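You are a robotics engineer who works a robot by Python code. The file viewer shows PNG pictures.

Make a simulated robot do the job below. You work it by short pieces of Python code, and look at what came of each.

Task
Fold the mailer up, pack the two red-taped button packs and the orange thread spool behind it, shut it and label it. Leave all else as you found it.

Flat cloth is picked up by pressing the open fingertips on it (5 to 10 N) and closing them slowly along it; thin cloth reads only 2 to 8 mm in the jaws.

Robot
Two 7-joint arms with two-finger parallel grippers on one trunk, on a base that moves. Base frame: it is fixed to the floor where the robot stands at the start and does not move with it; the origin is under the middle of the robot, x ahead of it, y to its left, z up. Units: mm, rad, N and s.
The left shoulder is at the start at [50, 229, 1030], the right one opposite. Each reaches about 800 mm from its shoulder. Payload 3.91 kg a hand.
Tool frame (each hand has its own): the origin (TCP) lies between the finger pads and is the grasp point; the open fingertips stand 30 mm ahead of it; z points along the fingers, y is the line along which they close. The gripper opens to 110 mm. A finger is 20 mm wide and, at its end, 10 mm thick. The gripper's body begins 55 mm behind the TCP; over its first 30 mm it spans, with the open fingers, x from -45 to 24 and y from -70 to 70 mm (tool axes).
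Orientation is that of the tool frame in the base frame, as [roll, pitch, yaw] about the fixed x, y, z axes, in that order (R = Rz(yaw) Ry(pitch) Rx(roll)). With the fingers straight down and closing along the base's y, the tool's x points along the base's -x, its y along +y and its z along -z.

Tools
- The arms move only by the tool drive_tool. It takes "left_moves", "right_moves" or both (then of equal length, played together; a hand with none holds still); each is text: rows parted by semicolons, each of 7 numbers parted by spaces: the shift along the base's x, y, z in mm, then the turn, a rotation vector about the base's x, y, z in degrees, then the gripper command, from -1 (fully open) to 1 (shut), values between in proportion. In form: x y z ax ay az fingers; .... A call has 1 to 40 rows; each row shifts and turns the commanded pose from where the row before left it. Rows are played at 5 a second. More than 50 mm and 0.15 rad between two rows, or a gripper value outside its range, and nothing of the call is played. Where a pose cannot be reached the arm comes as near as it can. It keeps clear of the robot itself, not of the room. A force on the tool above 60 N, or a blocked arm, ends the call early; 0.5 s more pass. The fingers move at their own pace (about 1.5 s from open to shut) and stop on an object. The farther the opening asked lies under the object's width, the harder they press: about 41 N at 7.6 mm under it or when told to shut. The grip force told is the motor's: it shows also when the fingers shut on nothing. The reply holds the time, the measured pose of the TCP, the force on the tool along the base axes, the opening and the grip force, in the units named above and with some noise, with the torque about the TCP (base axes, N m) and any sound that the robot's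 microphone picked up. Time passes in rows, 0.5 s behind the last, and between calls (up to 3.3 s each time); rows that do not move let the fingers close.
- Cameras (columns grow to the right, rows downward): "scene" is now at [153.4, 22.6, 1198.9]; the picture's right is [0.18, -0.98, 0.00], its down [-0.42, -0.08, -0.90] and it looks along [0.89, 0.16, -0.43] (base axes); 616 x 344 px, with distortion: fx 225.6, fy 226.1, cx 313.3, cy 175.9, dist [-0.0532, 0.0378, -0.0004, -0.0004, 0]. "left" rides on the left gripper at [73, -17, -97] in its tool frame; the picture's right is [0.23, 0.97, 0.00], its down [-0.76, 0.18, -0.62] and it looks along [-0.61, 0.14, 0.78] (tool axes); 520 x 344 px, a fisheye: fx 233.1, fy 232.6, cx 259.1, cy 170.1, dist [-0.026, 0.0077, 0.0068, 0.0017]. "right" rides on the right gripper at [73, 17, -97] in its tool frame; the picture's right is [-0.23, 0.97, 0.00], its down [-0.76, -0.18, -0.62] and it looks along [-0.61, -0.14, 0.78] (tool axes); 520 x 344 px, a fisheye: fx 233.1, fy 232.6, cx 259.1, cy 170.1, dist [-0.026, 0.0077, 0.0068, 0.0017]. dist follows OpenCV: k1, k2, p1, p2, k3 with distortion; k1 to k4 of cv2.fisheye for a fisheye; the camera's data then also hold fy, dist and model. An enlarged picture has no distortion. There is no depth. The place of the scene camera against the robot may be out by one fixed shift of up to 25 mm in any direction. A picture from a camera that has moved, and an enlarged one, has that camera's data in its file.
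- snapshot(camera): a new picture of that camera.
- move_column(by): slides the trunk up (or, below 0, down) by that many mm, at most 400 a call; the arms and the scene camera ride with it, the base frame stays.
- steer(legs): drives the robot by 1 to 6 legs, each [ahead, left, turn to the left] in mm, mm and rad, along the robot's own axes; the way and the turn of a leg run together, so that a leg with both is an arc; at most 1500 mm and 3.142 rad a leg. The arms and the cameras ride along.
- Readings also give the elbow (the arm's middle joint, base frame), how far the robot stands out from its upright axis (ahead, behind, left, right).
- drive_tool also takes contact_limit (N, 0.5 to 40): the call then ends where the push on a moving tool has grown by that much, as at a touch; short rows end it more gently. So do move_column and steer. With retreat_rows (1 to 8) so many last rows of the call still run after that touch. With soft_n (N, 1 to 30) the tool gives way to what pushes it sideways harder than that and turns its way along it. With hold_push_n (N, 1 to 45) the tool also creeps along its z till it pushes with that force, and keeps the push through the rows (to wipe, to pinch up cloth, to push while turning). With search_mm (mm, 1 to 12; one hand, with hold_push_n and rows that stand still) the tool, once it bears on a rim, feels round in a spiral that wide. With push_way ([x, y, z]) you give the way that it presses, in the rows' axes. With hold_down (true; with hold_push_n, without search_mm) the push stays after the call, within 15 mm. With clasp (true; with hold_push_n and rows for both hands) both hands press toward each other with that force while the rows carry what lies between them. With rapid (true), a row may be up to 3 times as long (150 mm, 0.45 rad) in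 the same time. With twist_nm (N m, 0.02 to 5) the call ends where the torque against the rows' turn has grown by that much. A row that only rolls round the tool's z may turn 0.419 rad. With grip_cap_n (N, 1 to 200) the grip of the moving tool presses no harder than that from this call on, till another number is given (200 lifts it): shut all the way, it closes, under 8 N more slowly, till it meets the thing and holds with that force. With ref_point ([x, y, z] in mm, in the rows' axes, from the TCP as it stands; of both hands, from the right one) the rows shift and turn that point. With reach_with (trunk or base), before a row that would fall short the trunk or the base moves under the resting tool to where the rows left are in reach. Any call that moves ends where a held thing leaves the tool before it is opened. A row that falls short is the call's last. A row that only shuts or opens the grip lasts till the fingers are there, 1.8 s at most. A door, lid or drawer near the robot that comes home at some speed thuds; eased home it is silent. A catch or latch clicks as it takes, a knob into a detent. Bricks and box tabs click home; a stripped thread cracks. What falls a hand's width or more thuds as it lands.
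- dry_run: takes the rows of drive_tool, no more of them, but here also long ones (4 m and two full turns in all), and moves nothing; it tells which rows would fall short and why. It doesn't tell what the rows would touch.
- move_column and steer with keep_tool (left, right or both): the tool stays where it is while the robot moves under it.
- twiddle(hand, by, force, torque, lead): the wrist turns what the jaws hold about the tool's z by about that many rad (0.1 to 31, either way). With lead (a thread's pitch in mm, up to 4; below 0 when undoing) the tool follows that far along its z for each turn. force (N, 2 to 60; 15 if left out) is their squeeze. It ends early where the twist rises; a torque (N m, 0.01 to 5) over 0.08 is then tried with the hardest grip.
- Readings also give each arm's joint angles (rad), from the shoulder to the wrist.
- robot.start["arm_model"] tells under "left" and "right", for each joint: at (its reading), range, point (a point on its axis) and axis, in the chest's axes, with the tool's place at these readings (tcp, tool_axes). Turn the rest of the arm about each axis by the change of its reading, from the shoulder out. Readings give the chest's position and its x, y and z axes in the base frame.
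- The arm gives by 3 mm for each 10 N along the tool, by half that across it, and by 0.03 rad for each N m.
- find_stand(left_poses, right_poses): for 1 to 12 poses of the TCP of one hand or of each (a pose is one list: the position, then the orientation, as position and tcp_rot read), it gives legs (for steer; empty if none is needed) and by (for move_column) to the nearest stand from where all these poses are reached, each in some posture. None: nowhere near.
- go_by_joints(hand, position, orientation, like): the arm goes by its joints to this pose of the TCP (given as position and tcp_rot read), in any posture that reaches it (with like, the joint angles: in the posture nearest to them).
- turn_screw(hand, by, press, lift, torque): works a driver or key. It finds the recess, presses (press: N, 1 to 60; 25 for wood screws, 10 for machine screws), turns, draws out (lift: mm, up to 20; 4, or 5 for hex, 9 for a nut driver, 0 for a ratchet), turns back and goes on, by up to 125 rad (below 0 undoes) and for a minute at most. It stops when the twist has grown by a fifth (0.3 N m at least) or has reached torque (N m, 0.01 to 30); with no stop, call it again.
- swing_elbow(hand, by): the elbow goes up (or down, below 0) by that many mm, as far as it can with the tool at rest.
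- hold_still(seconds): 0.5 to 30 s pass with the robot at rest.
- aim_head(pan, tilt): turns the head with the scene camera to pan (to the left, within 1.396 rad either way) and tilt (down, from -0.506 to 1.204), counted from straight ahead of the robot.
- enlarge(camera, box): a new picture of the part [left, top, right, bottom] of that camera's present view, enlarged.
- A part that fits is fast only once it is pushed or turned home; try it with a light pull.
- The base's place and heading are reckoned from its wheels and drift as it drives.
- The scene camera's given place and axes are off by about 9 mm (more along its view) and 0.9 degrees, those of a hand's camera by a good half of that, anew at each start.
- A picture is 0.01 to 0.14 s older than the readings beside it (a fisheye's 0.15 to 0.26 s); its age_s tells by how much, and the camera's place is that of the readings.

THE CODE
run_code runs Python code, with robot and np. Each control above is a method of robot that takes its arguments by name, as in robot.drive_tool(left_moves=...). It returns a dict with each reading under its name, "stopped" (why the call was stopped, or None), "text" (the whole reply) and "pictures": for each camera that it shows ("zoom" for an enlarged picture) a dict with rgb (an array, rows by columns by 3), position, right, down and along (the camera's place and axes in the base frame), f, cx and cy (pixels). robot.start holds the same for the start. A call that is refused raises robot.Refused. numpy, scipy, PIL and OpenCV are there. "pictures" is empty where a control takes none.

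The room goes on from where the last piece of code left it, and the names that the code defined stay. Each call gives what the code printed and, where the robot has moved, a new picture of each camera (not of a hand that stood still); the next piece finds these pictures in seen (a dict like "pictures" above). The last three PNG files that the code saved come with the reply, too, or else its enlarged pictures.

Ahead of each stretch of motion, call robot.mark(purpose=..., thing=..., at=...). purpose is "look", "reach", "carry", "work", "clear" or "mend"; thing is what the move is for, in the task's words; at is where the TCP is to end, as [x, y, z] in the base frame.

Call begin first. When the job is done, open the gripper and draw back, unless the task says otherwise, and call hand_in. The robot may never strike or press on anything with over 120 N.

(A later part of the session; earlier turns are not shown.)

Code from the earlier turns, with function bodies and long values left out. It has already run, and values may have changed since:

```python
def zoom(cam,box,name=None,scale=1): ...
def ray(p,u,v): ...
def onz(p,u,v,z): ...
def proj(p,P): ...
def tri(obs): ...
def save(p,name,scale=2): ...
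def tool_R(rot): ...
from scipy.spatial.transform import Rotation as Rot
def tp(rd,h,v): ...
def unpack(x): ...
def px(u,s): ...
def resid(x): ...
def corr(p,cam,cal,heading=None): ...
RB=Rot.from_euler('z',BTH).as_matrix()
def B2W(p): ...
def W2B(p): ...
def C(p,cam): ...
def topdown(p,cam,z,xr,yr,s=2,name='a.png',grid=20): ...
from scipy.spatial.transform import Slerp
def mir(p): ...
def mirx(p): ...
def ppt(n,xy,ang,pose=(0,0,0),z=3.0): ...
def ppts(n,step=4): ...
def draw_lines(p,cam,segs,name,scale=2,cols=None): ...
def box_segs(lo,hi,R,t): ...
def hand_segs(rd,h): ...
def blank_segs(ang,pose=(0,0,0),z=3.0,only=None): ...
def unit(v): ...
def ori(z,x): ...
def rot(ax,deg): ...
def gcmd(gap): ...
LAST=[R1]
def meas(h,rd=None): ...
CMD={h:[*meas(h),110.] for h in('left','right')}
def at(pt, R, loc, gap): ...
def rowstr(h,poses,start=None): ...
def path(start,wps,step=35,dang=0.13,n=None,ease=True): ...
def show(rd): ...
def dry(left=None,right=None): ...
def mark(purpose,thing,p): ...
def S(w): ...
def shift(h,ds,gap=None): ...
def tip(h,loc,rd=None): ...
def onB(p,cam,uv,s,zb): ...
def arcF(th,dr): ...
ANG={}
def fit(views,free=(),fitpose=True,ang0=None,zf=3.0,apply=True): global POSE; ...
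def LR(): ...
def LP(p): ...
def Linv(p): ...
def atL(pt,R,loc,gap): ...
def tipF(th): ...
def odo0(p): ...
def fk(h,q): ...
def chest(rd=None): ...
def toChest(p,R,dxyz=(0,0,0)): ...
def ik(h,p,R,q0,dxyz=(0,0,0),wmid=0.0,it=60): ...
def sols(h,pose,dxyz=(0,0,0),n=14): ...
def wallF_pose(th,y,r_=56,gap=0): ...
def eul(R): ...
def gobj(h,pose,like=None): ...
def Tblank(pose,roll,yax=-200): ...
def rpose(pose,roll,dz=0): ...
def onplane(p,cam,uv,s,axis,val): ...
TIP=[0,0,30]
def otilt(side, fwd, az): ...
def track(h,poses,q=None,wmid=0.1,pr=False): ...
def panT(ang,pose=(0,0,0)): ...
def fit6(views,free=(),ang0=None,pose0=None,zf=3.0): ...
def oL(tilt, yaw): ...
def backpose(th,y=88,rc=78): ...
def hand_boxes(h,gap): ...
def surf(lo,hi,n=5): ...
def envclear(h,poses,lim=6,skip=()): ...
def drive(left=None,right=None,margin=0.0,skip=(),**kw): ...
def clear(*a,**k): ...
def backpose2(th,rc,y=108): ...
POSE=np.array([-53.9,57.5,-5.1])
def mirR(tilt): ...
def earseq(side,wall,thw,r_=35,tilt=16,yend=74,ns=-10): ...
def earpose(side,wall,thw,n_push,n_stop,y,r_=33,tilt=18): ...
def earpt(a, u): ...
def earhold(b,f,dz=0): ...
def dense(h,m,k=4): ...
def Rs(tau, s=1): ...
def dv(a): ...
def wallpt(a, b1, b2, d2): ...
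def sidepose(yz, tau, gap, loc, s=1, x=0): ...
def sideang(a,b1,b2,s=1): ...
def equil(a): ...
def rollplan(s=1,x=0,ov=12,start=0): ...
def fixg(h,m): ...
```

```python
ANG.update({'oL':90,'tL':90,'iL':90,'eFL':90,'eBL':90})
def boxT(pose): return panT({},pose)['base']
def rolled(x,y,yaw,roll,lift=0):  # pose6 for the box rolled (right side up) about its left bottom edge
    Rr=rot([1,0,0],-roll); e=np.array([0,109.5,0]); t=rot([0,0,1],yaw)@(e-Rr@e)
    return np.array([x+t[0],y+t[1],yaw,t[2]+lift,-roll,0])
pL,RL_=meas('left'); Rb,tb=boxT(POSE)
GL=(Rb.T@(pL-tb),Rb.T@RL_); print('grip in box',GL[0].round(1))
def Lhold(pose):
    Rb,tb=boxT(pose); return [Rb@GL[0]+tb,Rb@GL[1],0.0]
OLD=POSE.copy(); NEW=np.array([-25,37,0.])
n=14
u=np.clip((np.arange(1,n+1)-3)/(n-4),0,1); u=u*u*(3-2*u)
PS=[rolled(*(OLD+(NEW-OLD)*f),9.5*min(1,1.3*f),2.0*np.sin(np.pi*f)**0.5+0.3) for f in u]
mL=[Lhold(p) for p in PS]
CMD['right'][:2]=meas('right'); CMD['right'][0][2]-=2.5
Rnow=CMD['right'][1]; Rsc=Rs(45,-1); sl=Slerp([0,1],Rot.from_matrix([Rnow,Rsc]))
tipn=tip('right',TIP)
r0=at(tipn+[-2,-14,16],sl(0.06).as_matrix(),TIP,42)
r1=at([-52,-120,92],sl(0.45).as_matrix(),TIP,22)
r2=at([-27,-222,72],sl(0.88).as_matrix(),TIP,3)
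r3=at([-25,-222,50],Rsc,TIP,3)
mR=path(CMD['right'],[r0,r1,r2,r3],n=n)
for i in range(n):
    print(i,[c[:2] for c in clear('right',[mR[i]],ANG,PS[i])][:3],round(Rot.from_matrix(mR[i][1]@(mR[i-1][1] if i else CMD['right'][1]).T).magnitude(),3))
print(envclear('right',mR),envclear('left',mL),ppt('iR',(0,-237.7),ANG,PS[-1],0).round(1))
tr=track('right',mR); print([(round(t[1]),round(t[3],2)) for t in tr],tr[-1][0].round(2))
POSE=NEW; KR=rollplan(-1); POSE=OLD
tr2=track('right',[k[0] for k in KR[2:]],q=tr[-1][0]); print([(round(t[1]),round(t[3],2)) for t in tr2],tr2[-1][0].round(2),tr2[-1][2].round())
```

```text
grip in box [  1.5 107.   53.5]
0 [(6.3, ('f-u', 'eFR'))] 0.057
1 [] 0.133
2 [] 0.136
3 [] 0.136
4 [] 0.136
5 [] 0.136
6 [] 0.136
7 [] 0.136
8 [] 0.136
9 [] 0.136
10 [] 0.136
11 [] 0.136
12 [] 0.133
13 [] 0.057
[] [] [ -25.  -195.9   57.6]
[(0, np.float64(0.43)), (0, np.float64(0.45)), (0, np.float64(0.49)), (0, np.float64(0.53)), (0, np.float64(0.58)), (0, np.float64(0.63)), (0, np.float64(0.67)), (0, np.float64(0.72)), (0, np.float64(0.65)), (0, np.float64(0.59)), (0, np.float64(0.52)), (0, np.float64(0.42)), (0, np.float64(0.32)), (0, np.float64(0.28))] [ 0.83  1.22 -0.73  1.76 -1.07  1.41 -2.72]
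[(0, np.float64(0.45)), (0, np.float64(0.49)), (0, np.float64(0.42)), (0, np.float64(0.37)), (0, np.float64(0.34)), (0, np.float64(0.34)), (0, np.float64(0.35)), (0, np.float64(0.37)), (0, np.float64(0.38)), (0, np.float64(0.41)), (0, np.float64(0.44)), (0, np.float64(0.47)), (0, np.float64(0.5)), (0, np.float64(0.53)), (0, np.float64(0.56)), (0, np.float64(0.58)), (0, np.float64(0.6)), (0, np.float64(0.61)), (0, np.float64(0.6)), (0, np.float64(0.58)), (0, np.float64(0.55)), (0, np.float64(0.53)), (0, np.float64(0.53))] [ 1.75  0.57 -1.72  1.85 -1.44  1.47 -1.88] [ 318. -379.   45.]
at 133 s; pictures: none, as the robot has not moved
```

```python
mR=fixg('right',[[p,R,max(g,6)] for p,R,g in mR])
mark('reach','right side wall of the mailer',mR[-1][0])
rd=drive(left=mL,right=mR,grip_cap_n=35)
PT6=PS[-1]
zs=zoom('scene',[190,80,450,230])
draw_lines(zs,'scene',blank_segs(ANG,PT6),'a.png',2)
pr=robot.snapshot(camera='right')['pictures']['right']
draw_lines(pr,'right',blank_segs(ANG,PT6),'b.png',2)
```

```text
t=136.1 stopped=None
left p=[-21.9 152.7  54.7] err=[ 1.5 -0.2  1.2] aerr=[ 0.2  0.  -0.1] gap=8.4 gf=41.1 F=[-1.2  0.8  3.1] T=[ 0.08 -0.19  0.06] q=[ 1.35  0.69 -1.26  1.9   1.53 -1.64  1.18]
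right p=[ -26.2 -242.7   67.5] err=[-1.2  0.5 -3.7] aerr=[-0.1 -0.3 -0.3] gap=6.2 gf=0.1 F=[-0.3  0.2  0.3] T=[-0.03 -0.01  0.02] q=[ 0.97  1.27 -0.93  1.77 -1.01  1.33 -2.76]
left joints allow a turn about the tool's z of: [4.189, -1.745]
right joints allow a turn about the tool's z of: [5.76, -0.175]
stops so far: 2, the hardest at 63 N
chest z 1027.7
at 136 s; pictures: scene, right, left, a.png, b.png
```

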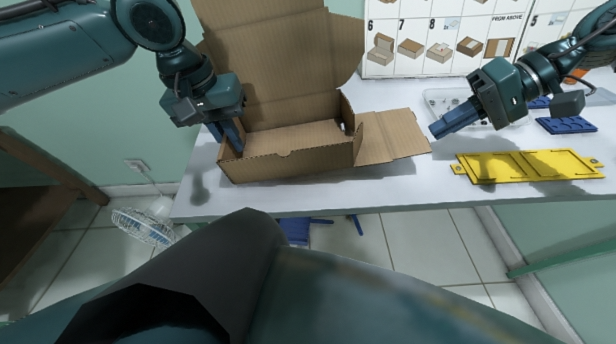

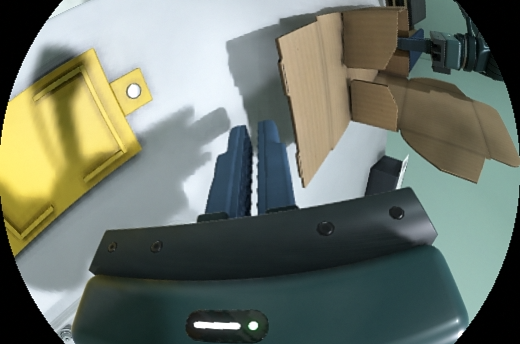

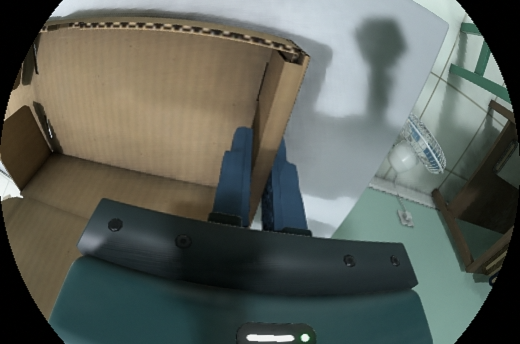

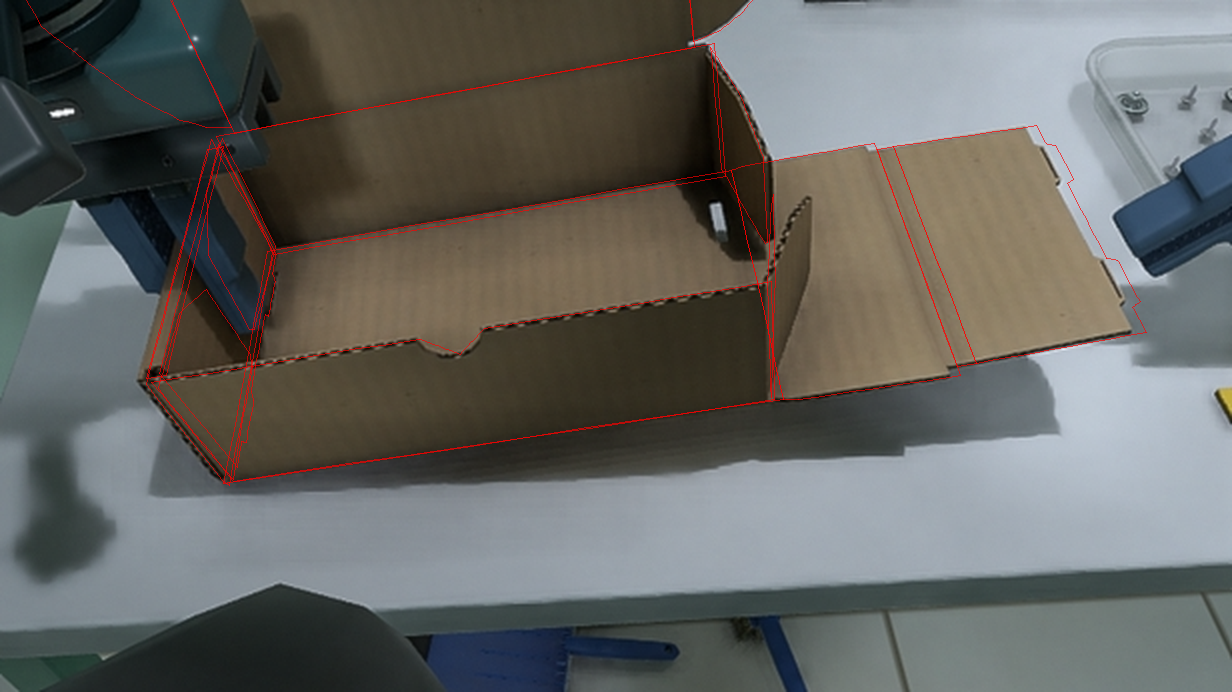

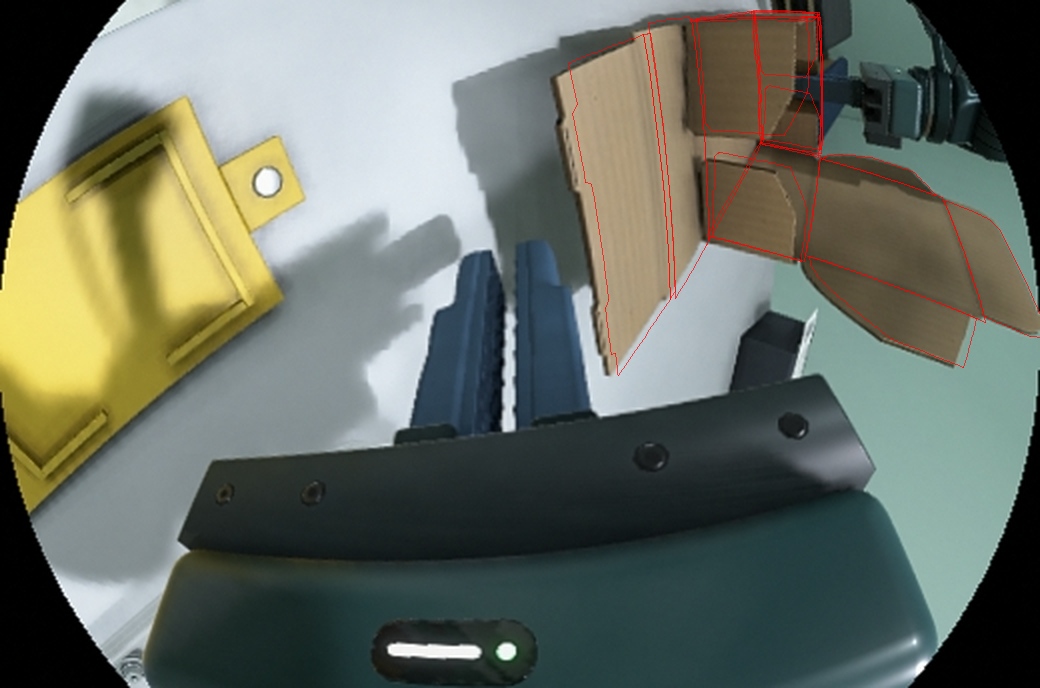

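```python
zr=zoom('right',[255,0,435,200],'b.png',2)
zs=zoom('scene',[300,90,450,190],'a.png',2)
```

```text
at 136 s; pictures: b.png, a.png
```

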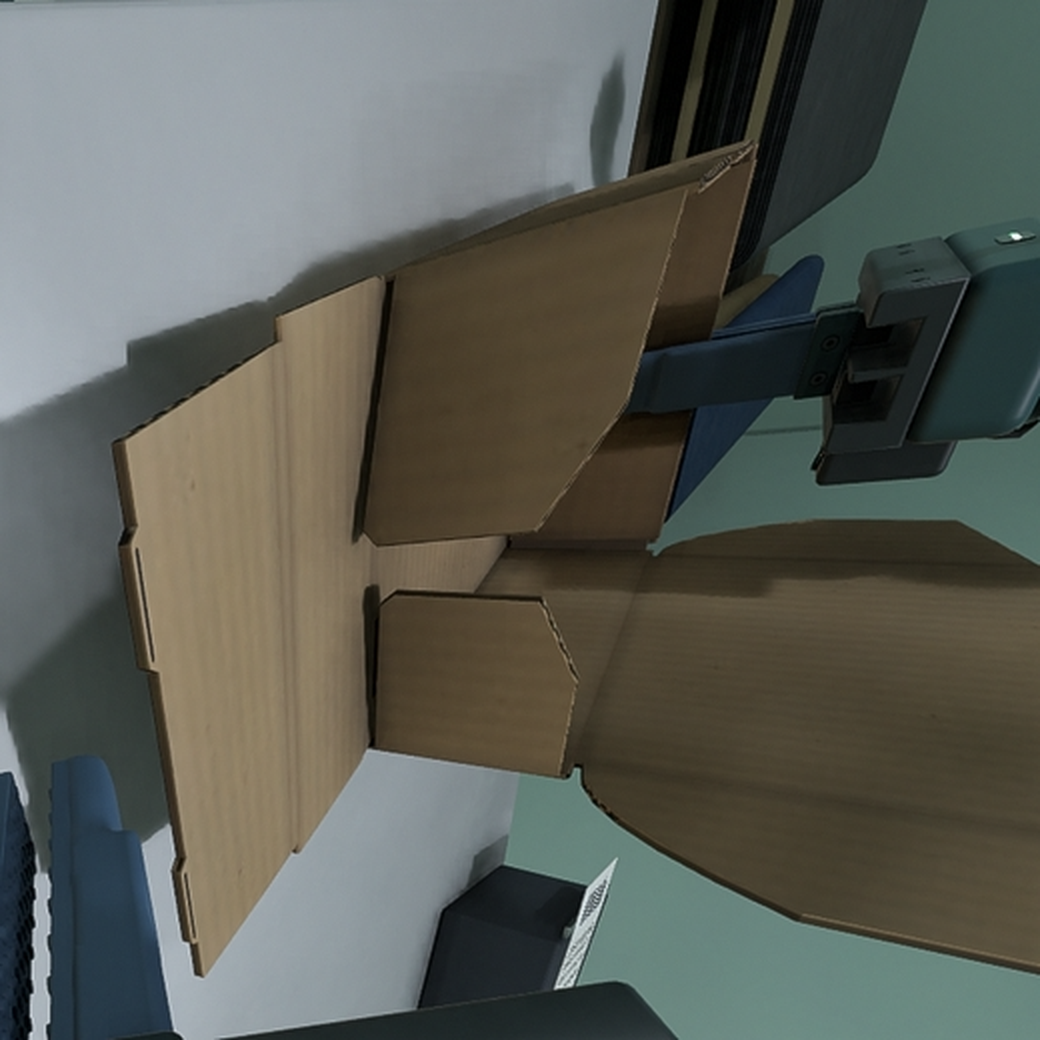

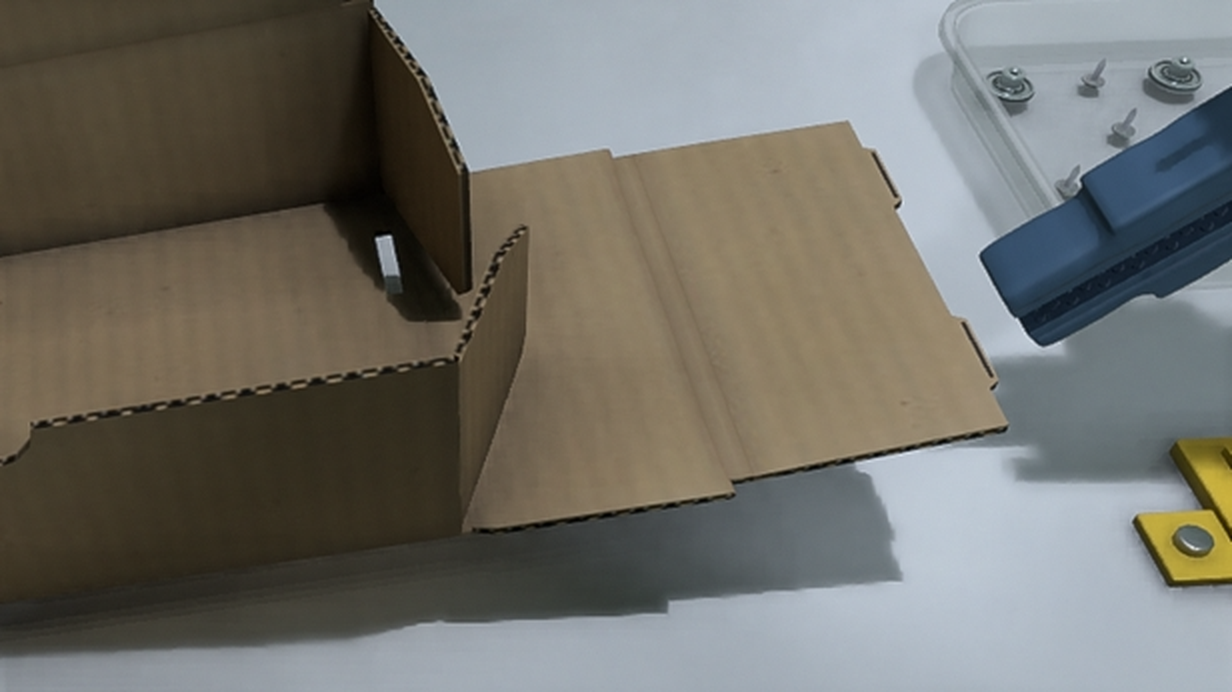

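```python
a6,p6=fit6([(zr,'right',2,{'iRf':(125,440),'iRb':(203,976),'oRf':(277,318),'oRb':(298,853),('eFR',-111.5,-166,0):(537,530),('eBR',111.5,-166,0):(541,600),('eBR',124.3,-142,0):(572,680),('F',-128.5,105,1.5):(752,143)}),
 (zs,'scene',2,{'iRf':(1008,427),'iRb':(848,121),'oRf':(734,492),'oRb':(608,150),'sRB':(388,262),('F',-128.5,-105,1.5):(456,357),('eFR',-111.5,-166,1.5):(524,227),('eBR',111.5,-166,1.5):(465,168),('F',-128.5,-11,1.5):(32,424)})],free=('oR','F','B','eFR','eBR'),pose0=PT6)
print(PT6.round(1))
for xy in((-60.5,-237.7),(0,-237.7),(60.5,-237.7)): print(ppt('iR',xy,a6,p6,0).round(1))
print(ppt('base',(0,109.5),a6,p6,0).round(1),ppt('base',(0,-108),a6,p6,0).round(1))
```

```text
pose x y yaw z roll pitch [-21.5  39.8   0.4  12.7  -9.7   0. ] {'oR': -0.4, 'F': 89.2, 'B': 86.8, 'eFR': 65.2, 'eBR': 76.2} res {'iRf': 0.6, 'iRb': 1.4, 'oRf': 0.7, 'oRb': 0.6, "('eFR', -111.5, -166, 0)": 0.9, "('eBR', 111.5, -166, 0)": 1.5, "('eBR', 124.3, -142, 0)": 1.9, "('F', -128.5, 105, 1.5)": 1.2, 'sRB': 1.1, "('F', -128.5, -105, 1.5)": 0.7, "('eFR', -111.5, -166, 1.5)": 0.8, "('eBR', 111.5, -166, 1.5)": 2.4, "('F', -128.5, -11, 1.5)": 1.8}
[-25.   38.5   0.   18.4  -9.5   0. ]
[ -80.2 -195.1   51.9]
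[ -19.7 -194.7   51.8]
[  40.8 -194.2   51.8]
[-22.3 147.7  -5.8] [-20.7 -66.7  30.9]
at 136 s; pictures: none, as the robot has not moved
```

```python
zs2=zoom('scene',[200,90,380,200])
draw_lines(zs2,'scene',blank_segs(a6,p6),'a.png',2)
draw_lines(zs,'scene',blank_segs(a6,p6)+hand_segs(LAST[0],'right')[:48],'b.png',2)
zr2=zoom('right',[325,20,415,110],'c.png',2)
```

```text
at 136 s; pictures: a.png, b.png, c.png
```

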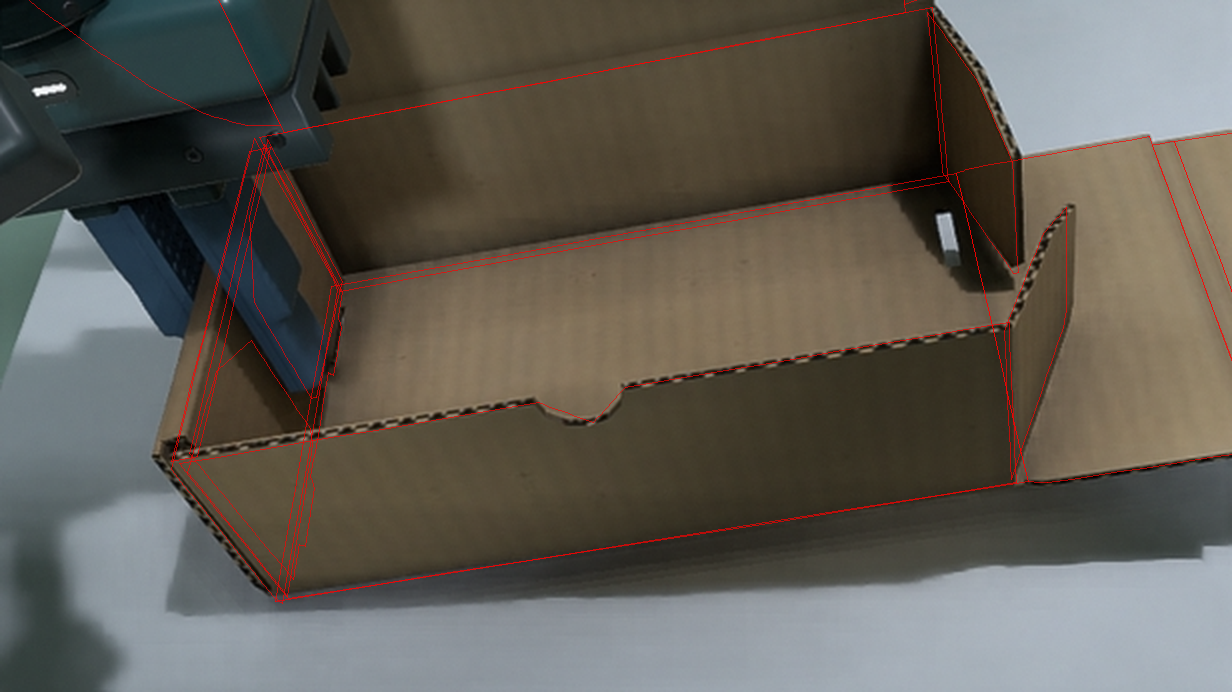

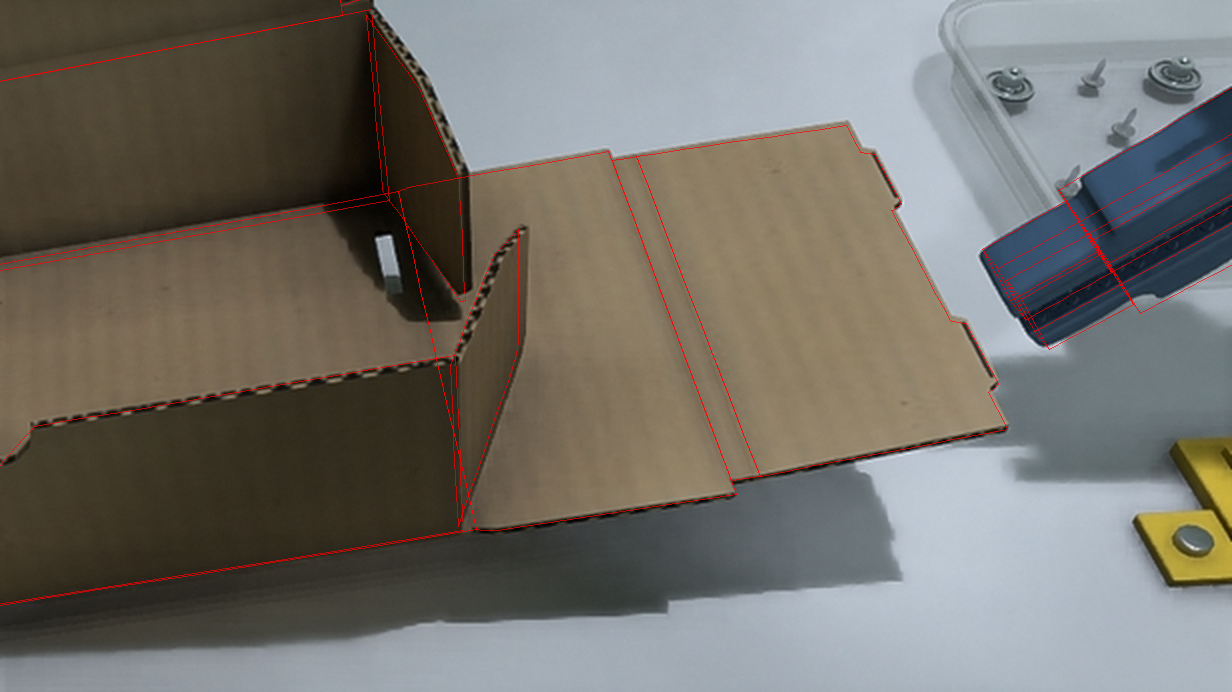

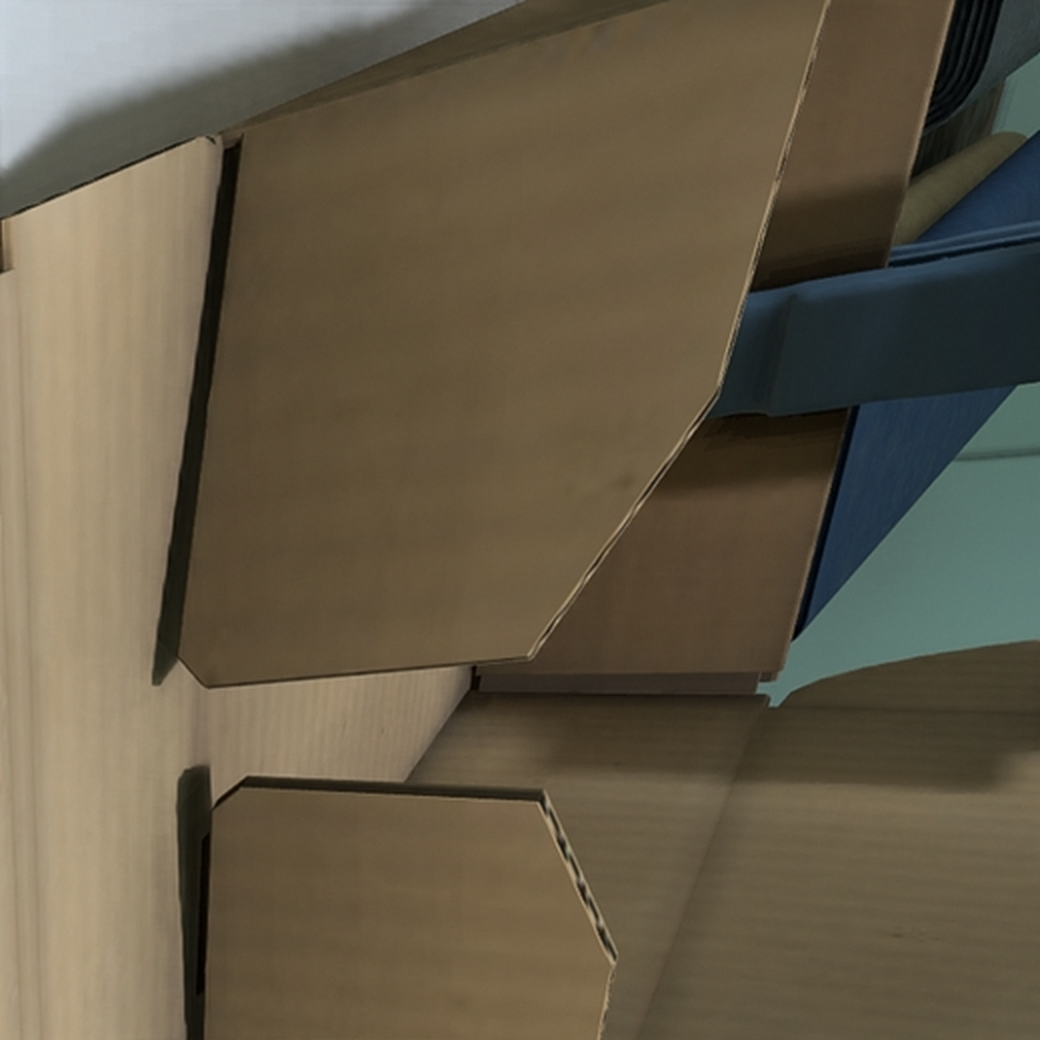

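```python
a6,p6=fit6([(zr,'right',2,{'iRf':(125,440),'iRb':(203,976),'oRf':(277,318),'oRb':(298,853),('eFR',-111.5,-166,0):(537,530),('eBR',111.5,-166,0):(541,600),('eBR',124.3,-142,0):(572,680),('F',-128.5,105,1.5):(752,143)}),
 (zs,'scene',2,{'iRf':(1008,427),'iRb':(848,121),'oRf':(734,492),'oRb':(608,150),'sRB':(388,262),('F',-128.5,-105,1.5):(456,357),('eFR',-111.5,-166,1.5):(524,227),('eBR',111.5,-166,1.5):(465,168),('F',-128.5,-11,1.5):(32,424)}),
 (zs2,'scene',2,{('F',-128.5,105,1.5):(167,457),('F',-66,105,0):(276,595),('F',-128.5,11,1.5):(534,400),('F',-128.5,-11,1.5):(624,386),('F',-66,-105,0):(1016,484),('base',64.5,99.5,3):(341,274)})],free=('oR','F','B','eFR','eBR'),pose0=PT6)
print(ppt('iR',(0,-237.7),a6,p6,0).round(1),ppt('base',(0,109.5),a6,p6,0).round(1),ppt('base',(0,-108),a6,p6,0).round(1))
Rb,tb=boxT(p6)
Rw45=Rs(45,-1)
def earpush(th,s=42):
    t=np.radians(th); d=np.array([np.sin(t),-np.cos(t)]); nn=np.array([-np.cos(t),-np.sin(t)])
    P=np.array([-66,-105])+s*d+1.5*nn
    cx=10 if th>=90 else -10
    if th<90: P=np.array([-66,-105])+(s+20/np.sin(t)-4)*d+1.5*nn
    return at(Rb@np.array([P[0]+cx,P[1],43])+tb,Rw45,[0,12.5,30],6)
print((Rw45@[0,1,0]).round(2))
CMD['right'][:2]=meas('right')
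EP={t:earpush(t,s) for t,s in((60,38),(75,38),(92,38),(110,40),(130,43),(150,45),(169,46))}
o1=at(Rb@np.array([-6,-243,40])+tb,Rw45,[0,12.5,30],6); o2=at(Rb@np.array([-20,-185,44])+tb,Rw45,[0,12.5,30],6)
mE=path(CMD['right'],[o1,o2]+list(EP.values()),step=26)
for t,e in EP.items():
    A=dict(a6);A['eFR']=t; print(t,(Rb.T@(e[0]+e[1]@TIP-tb)).round(1),[c[:2] for c in clear('right',[e],A,p6)][:4])
print(len(mE),clear('right',dense('right',mE),a6,p6,skip=('eFR',)),envclear('right',mE))
tr=track('right',mE); print([(round(t[1]),round(t[3],2)) for t in tr])
```

```text
pose x y yaw z roll pitch [-20.3  40.7   0.2  14.1  -9.   -0.3] {'oR': 0.1, 'F': 89.1, 'B': 87.1, 'eFR': 65.0, 'eBR': 76.2} res {'iRf': 1.7, 'iRb': 1.5, 'oRf': 0.9, 'oRb': 0.1, "('eFR', -111.5, -166, 0)": 1.0, "('eBR', 111.5, -166, 0)": 1.5, "('eBR', 124.3, -142, 0)": 2.2, "('F', -128.5, 105, 1.5)": 1.6, 'sRB': 0.3, "('F', -128.5, -105, 1.5)": 0.7, "('eFR', -111.5, -166, 1.5)": 0.7, "('eBR', 111.5, -166, 1.5)": 2.5, "('F', -128.5, -11, 1.5)": 0.5, "('F', -66, 105, 0)": 1.6, "('F', -128.5, 11, 1.5)": 0.6, "('F', -66, -105, 0)": 1.7, "('base', 64.5, 99.5, 3)": 3.2}
[ -19.7 -194.    51.5] [-20.7 148.9  -3. ] [-20. -66.  31.]
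[0.   0.71 0.71]
60 [ -27.4 -142.2   32.9] [(-0.3, ('f+', 'eFR')), (7.8, ('f-', 'eFR'))]
75 [ -23.6 -128.    32.9] [(0.2, ('f+', 'eFR'))]
92 [ -18.1 -112.5   32.9] [(0.0, ('f+', 'eFR'))]
110 [ -18.  -100.1   32.9] [(0.2, ('f+', 'eFR'))]
130 [-22.2 -85.9  32.9] [(0.8, ('f+', 'eFR')), (7.2, ('f-', 'eFR'))]
150 [-32.3 -74.1  32.9] [(0.7, ('f+', 'eFR')), (4.9, ('f-', 'eFR'))]
169 [-45.8 -67.5  32.9] [(0.8, ('f+', 'eFR')), (2.1, ('f-', 'eFR')), (3.9, ('f+u', 'eFR')), (5.9, ('f-u', 'eFR'))]
12 [] []
[(0, np.float64(0.28)), (0, np.float64(0.35)), (0, np.float64(0.41)), (0, np.float64(0.47)), (0, np.float64(0.54)), (0, np.float64(0.53)), (0, np.float64(0.5)), (0, np.float64(0.5)), (0, np.float64(0.52)), (0, np.float64(0.5)), (0, np.float64(0.44)), (0, np.float64(0.41))]
at 136 s; pictures: none, as the robot has not moved
```

```python
LC=[0,12.5,30]
o1b=at(Rb@np.array([-2,-240,38])+tb,Rw45,LC,6)
o3=at(Rb@np.array([0,-249,8])+tb,Rw45,LC,6)
o4=at([-20,-200.5,48.5],Rw45,[0,12.5,18],6)
EL=list(EP.values())
mE=path(CMD['right'],[o1,o2]+EL,step=25)
mE2=path(mE[-1],EL[-2:0:-1]+[o2,o1b,o3,o4],step=23)
allm=mE+[mE[-1]]+mE2
cl=clear('right',dense('right',allm),a6,p6,skip=('eFR',)); print(len(allm),cl)
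assert min([c[0] for c in cl]+[9])>1.5
mark('mend','front right ear of the mailer',EL[-1][0])
rd=drive(right=mE+[mE[-1]],quiet=True); print(rd['stopped'],(RB.T@np.array(rd['right_ft_force'])).round(1))
zs0=zoom('scene',[270,90,420,190],'b.png',2)
assert rd['stopped'] is None
mark('reach','right side wall of the mailer',o4[0])
rd=drive(right=mE2)
zs=zoom('scene',[300,90,450,190])
A=dict(a6);A['eFR']=82
draw_lines(zs,'scene',blank_segs(A,p6),'a.png',2)
zr=zoom('right',[255,0,435,200],'c.png',2)
```

```text
27 [(4.2, ('f+', 'iR'), 102)]
None [ 0.3  0.1 -1. ]
t=142.3 stopped=None
left p=[-21.7 152.5  54.7] err=[ 1.8 -0.3  1.2] aerr=[ 0.2  0.  -0.1] gap=8.4 gf=41.1 F=[0.2 0.8 4.1] T=[ 0.06 -0.25  0.07] q=[ 1.35  0.69 -1.26  1.9   1.52 -1.63  1.18]
right p=[ -18.3 -221.8   53.1] err=[1.7 0.3 0.7] aerr=[-0.   0.1  0.3] gap=6.2 gf=0.1 F=[ 0.  -0.4  0. ] T=[0.04 0.04 0.  ] q=[ 0.96  1.21 -0.96  1.77 -1.06  1.29 -2.73]
right joints allow a turn about the tool's z of: [5.76, -0.349]
stops so far: 2, the hardest at 63 N
chest z 1032.9
at 142 s; pictures: scene, right, b.png, a.png, c.png
```

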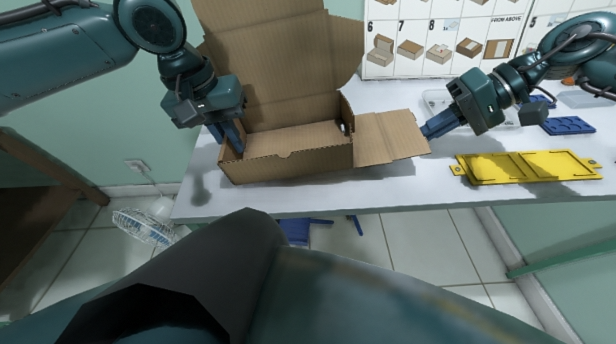

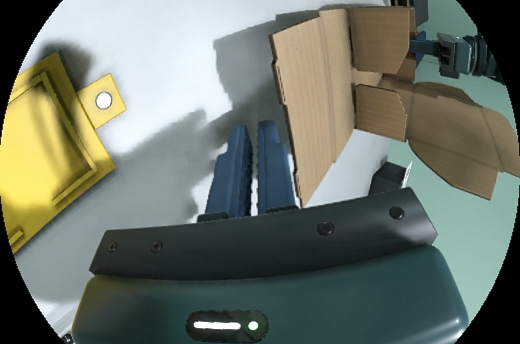

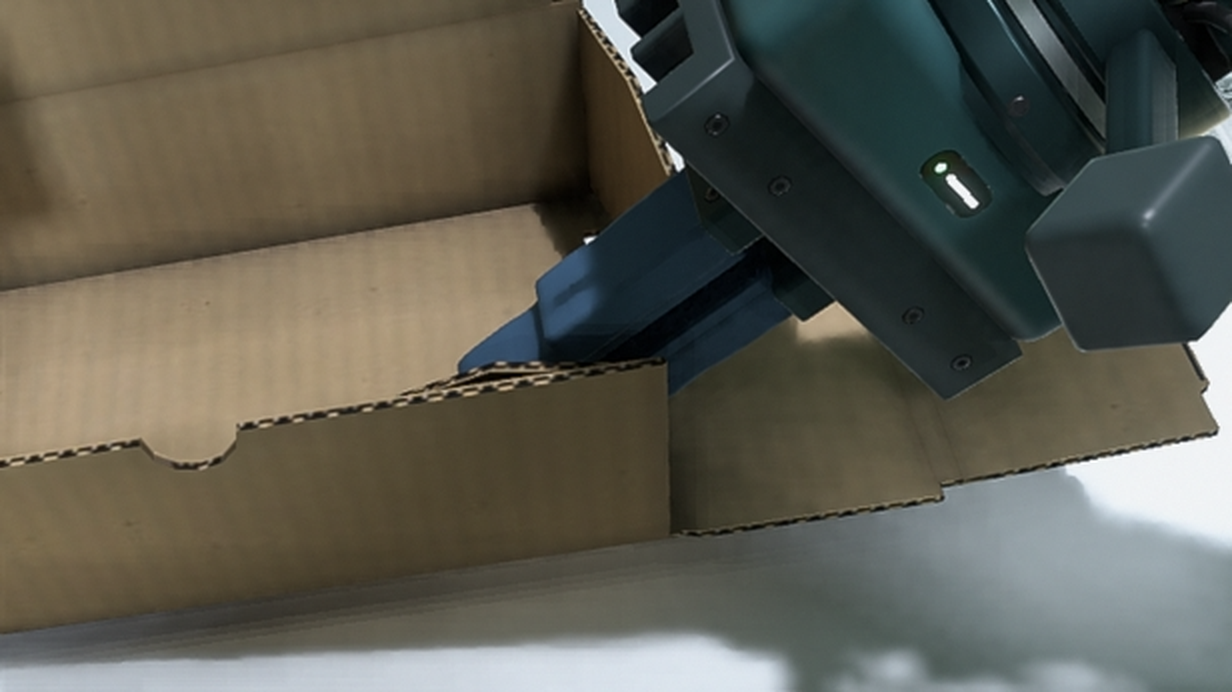

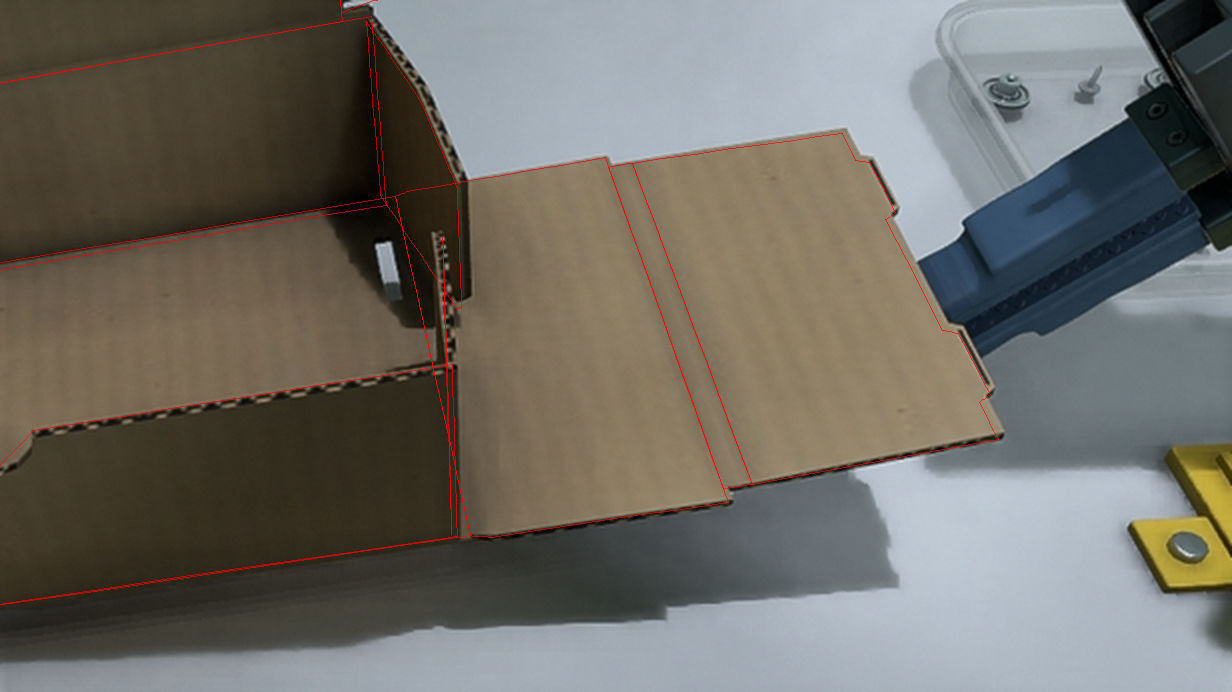

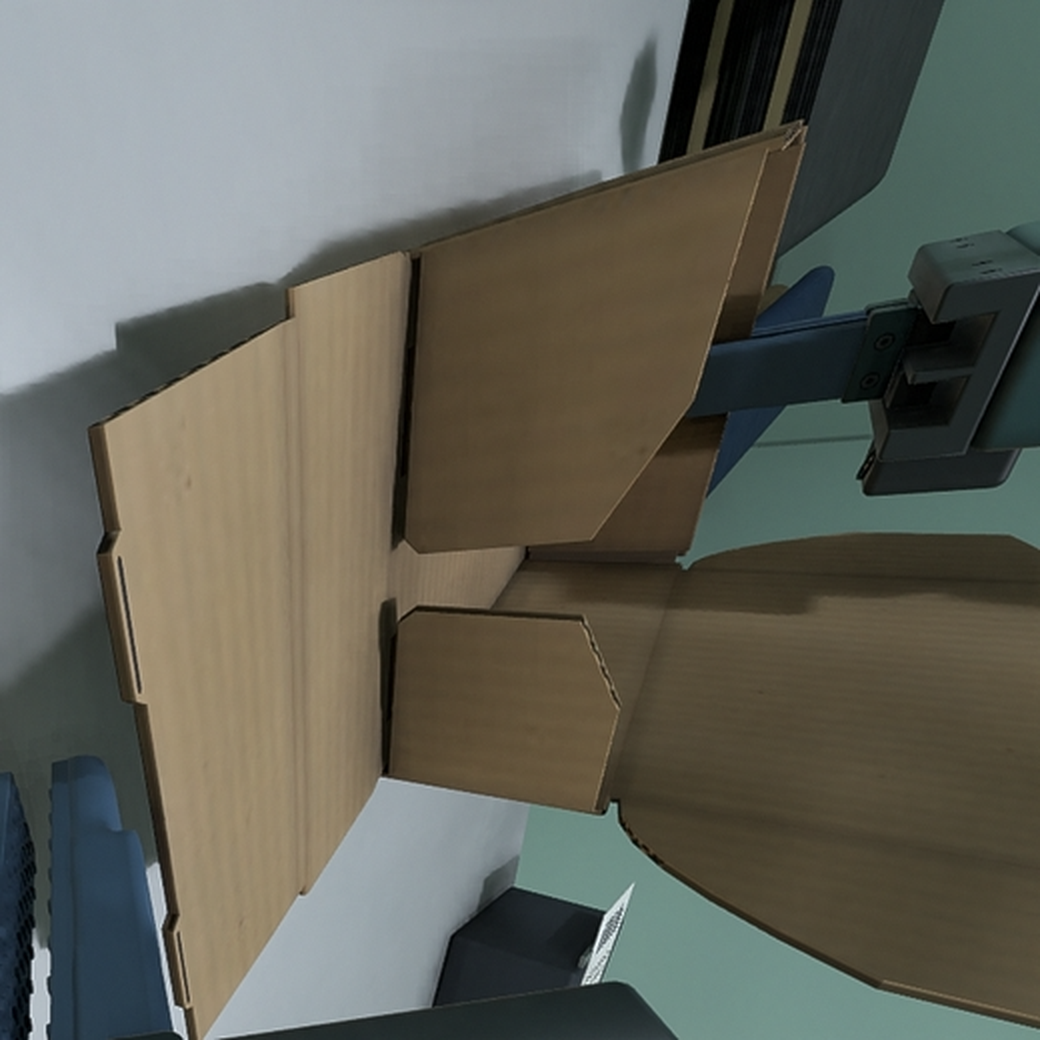

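```python
ANG.update({'F':89.1,'B':87.1,'eFR':83,'eBR':76})
POSE=np.array([-20.5,39.0,0.2])
KR=rollplan(-1)
def sc(roll,a,tau):
    b1,b2=equil(a)[:2] if a else (0,0); q=wallpt(a,b1,b2,59.7)
    Rb,tb=boxT(rolled(*POSE,roll))
    return at(Rb@np.array([0,-q[0],q[1]])+tb,Rs(tau,-1),[0,12.5,18],6)
first=[sc(9,0,44),sc(7.5,3,38),sc(5,6.5,31),sc(2.3,11,25)]
mR=first+path(first[-1],[k[0] for k in KR[4:13]],step=15,dang=0.10,ease=False)
mR=fixg('right',mR)
Ls=[Lhold(rolled(*NEW,r,0.3*r/9.5)) for r in(9.5,8,5.5,2.6,0.6,0)]
mL=Ls+[Ls[-1]]*(len(mR)-len(Ls))
print([np.round(Linv(m[0]),1) for m in mR[:6]],[round(m[2]) for m in mR])
print([c for c in clear('right',[k[0] for k in KR[4:]],ANG,POSE,skip=('oR','tR','iR','eFR','eBR'))],envclear('right',mR))
mark('work','right side wall of the mailer (fold up)',mR[-1][0])
rd=drive(left=mL,right=mR,grip_cap_n=15)
zs=zoom('scene',[200,70,430,210])
draw_lines(zs,'scene',blank_segs(sideang(88,7,6,-1),POSE,only=['oR','tR','iR','base','oL','F']),'a.png',2)
zl=zoom('left',[0,0,160,160],'b.png',2)
```

```text
[array([-1.000e-01, -2.549e+02,  5.860e+01]), array([-1.000e-01, -2.541e+02,  6.180e+01]), array([-1.000e-01, -2.521e+02,  6.310e+01]), array([-1.000e-01, -2.472e+02,  6.650e+01]), array([   0. , -241.3,   68.1]), array([   0. , -233.6,   81.2])] [6, 6, 6, 6, 6, 6, 6, 9, 19, 29, 37, 43, 48, 52]
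[] []
t=145.5 stopped=None
left p=[-21.  144.1  54.5] err=[2.5 0.1 1. ] aerr=[-0.   0.1  0.1] gap=9.0 gf=18.1 F=[0.3 1.8 2.8] T=[-0.   -0.01 -0.01] q=[ 1.41  0.59 -1.33  1.86  1.48 -1.75  1.25]
right p=[ -17.7 -103.   140.3] err=[ 2.3  0.4 -0.3] aerr=[-0.   0.2 -0.2] gap=51.8 gf=0.0 F=[-0.3 -1.  -1. ] T=[-0.02 -0.    0.01] q=[ 1.46  0.71 -1.11  1.85 -1.45  1.78 -1.98]
left joints allow a turn about the tool's z of: [4.189, -1.745]
right joints allow a turn about the tool's z of: [5.061, -0.873]
stops so far: 2, the hardest at 63 N
chest z 1029.4
at 146 s; pictures: scene, right, left, a.png, b.png
```

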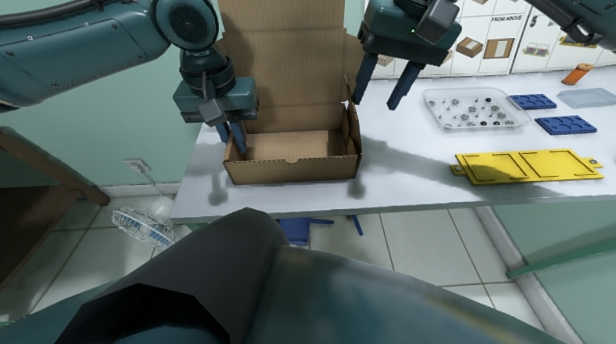

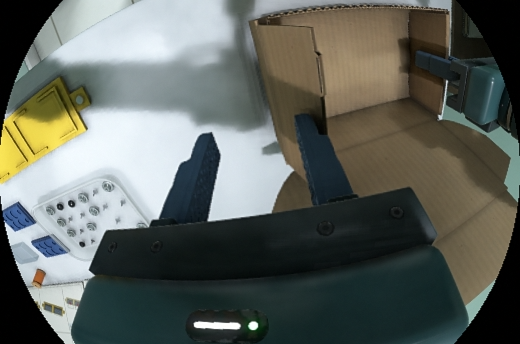

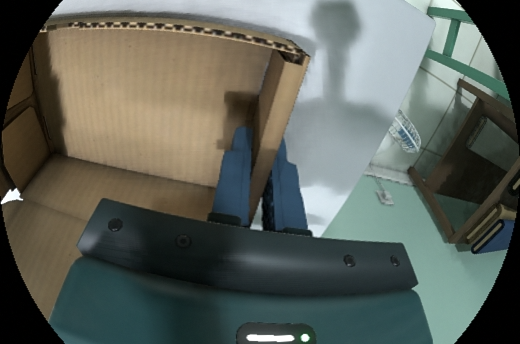

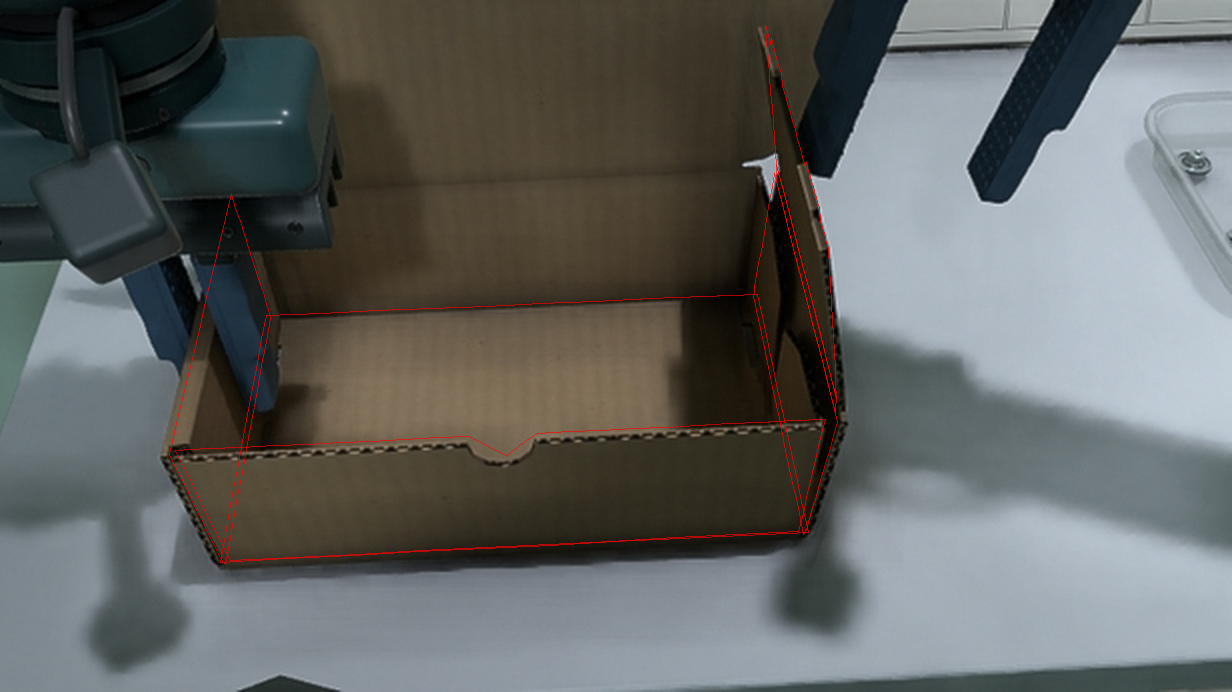

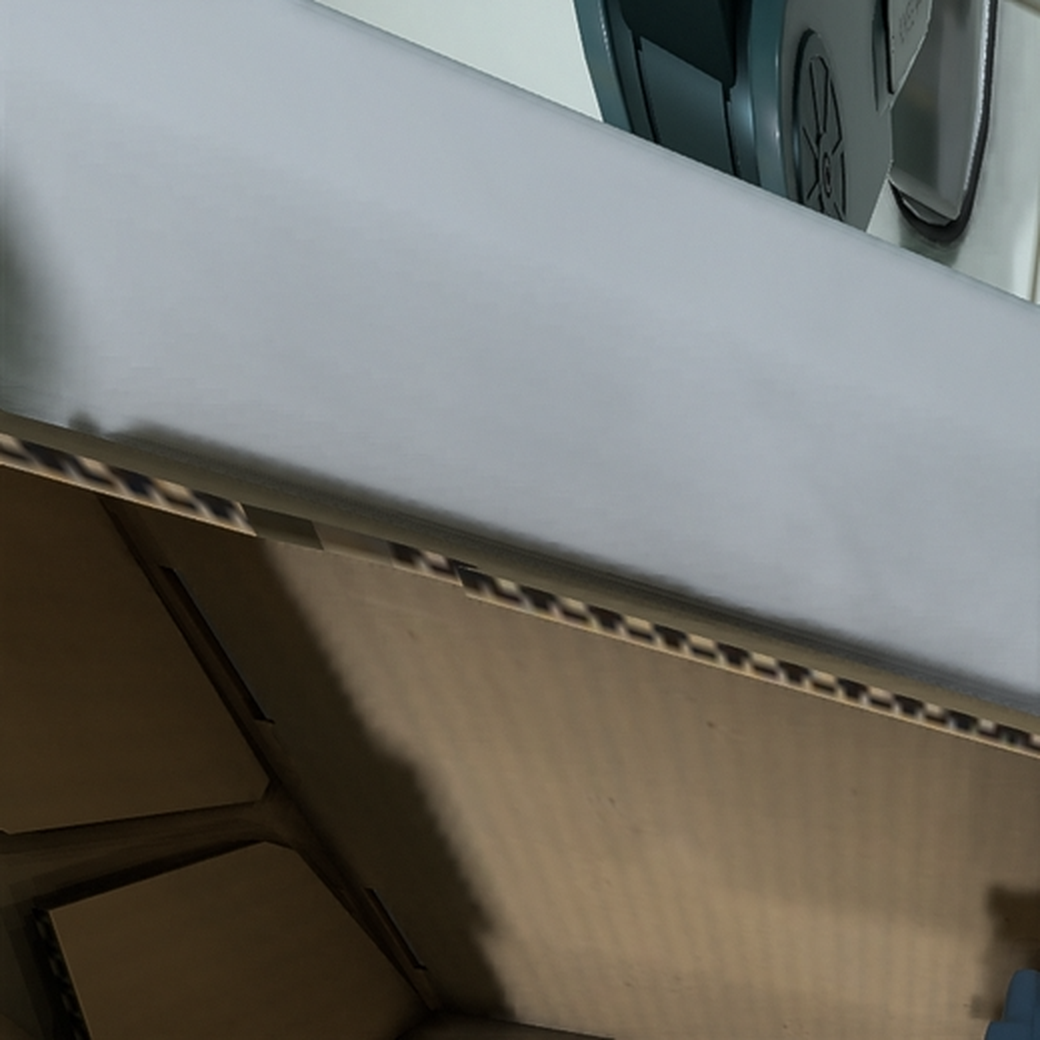

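```python
POSE=np.array([-21.5,39.0,0.2]); KR=rollplan(-1)
zr=zoom('right',[230,10,380,170],'c.png',2)
mC=fixg('right',path(CMD['right'],[k[0] for k in KR[13:20]],step=10,dang=0.10))
mark('work','right inner wall of the mailer (roll over)',KR[-1][0][0])
rd=drive(right=mC)
zs=zoom('scene',[200,70,430,210])
draw_lines(zs,'scene',blank_segs(sideang(90,87,18,-1),POSE,only=['oR','tR','iR','base','oL','F']),'a.png',2)
zr=zoom('right',[190,0,360,170],'b.png',2)
```

```text
t=148.2 stopped=None
left p=[-21.2 144.2  54.5] err=[2.3 0.2 1. ] aerr=[ 0.2  0.1 -0.2] gap=9.0 gf=17.7 F=[-0.5  1.1  3.3] T=[ 0.04  0.06 -0.06] q=[ 1.41  0.59 -1.33  1.86  1.48 -1.75  1.25]
right p=[-20.9 -54.2  82.6] err=[ 0.3 -0.7  1.4] aerr=[0.6 0.1 0.1] gap=48.3 gf=0.1 F=[ 0.4 -0.9  3.4] T=[ 0.06  0.02 -0.01] q=[ 1.37  0.6  -1.2   1.86 -1.59  1.67 -1.92]
right joints allow a turn about the tool's z of: [4.887, -1.047]
stops so far: 2, the hardest at 63 N
chest z 1029.4
at 148 s; pictures: scene, right, c.png, a.png, b.png
```

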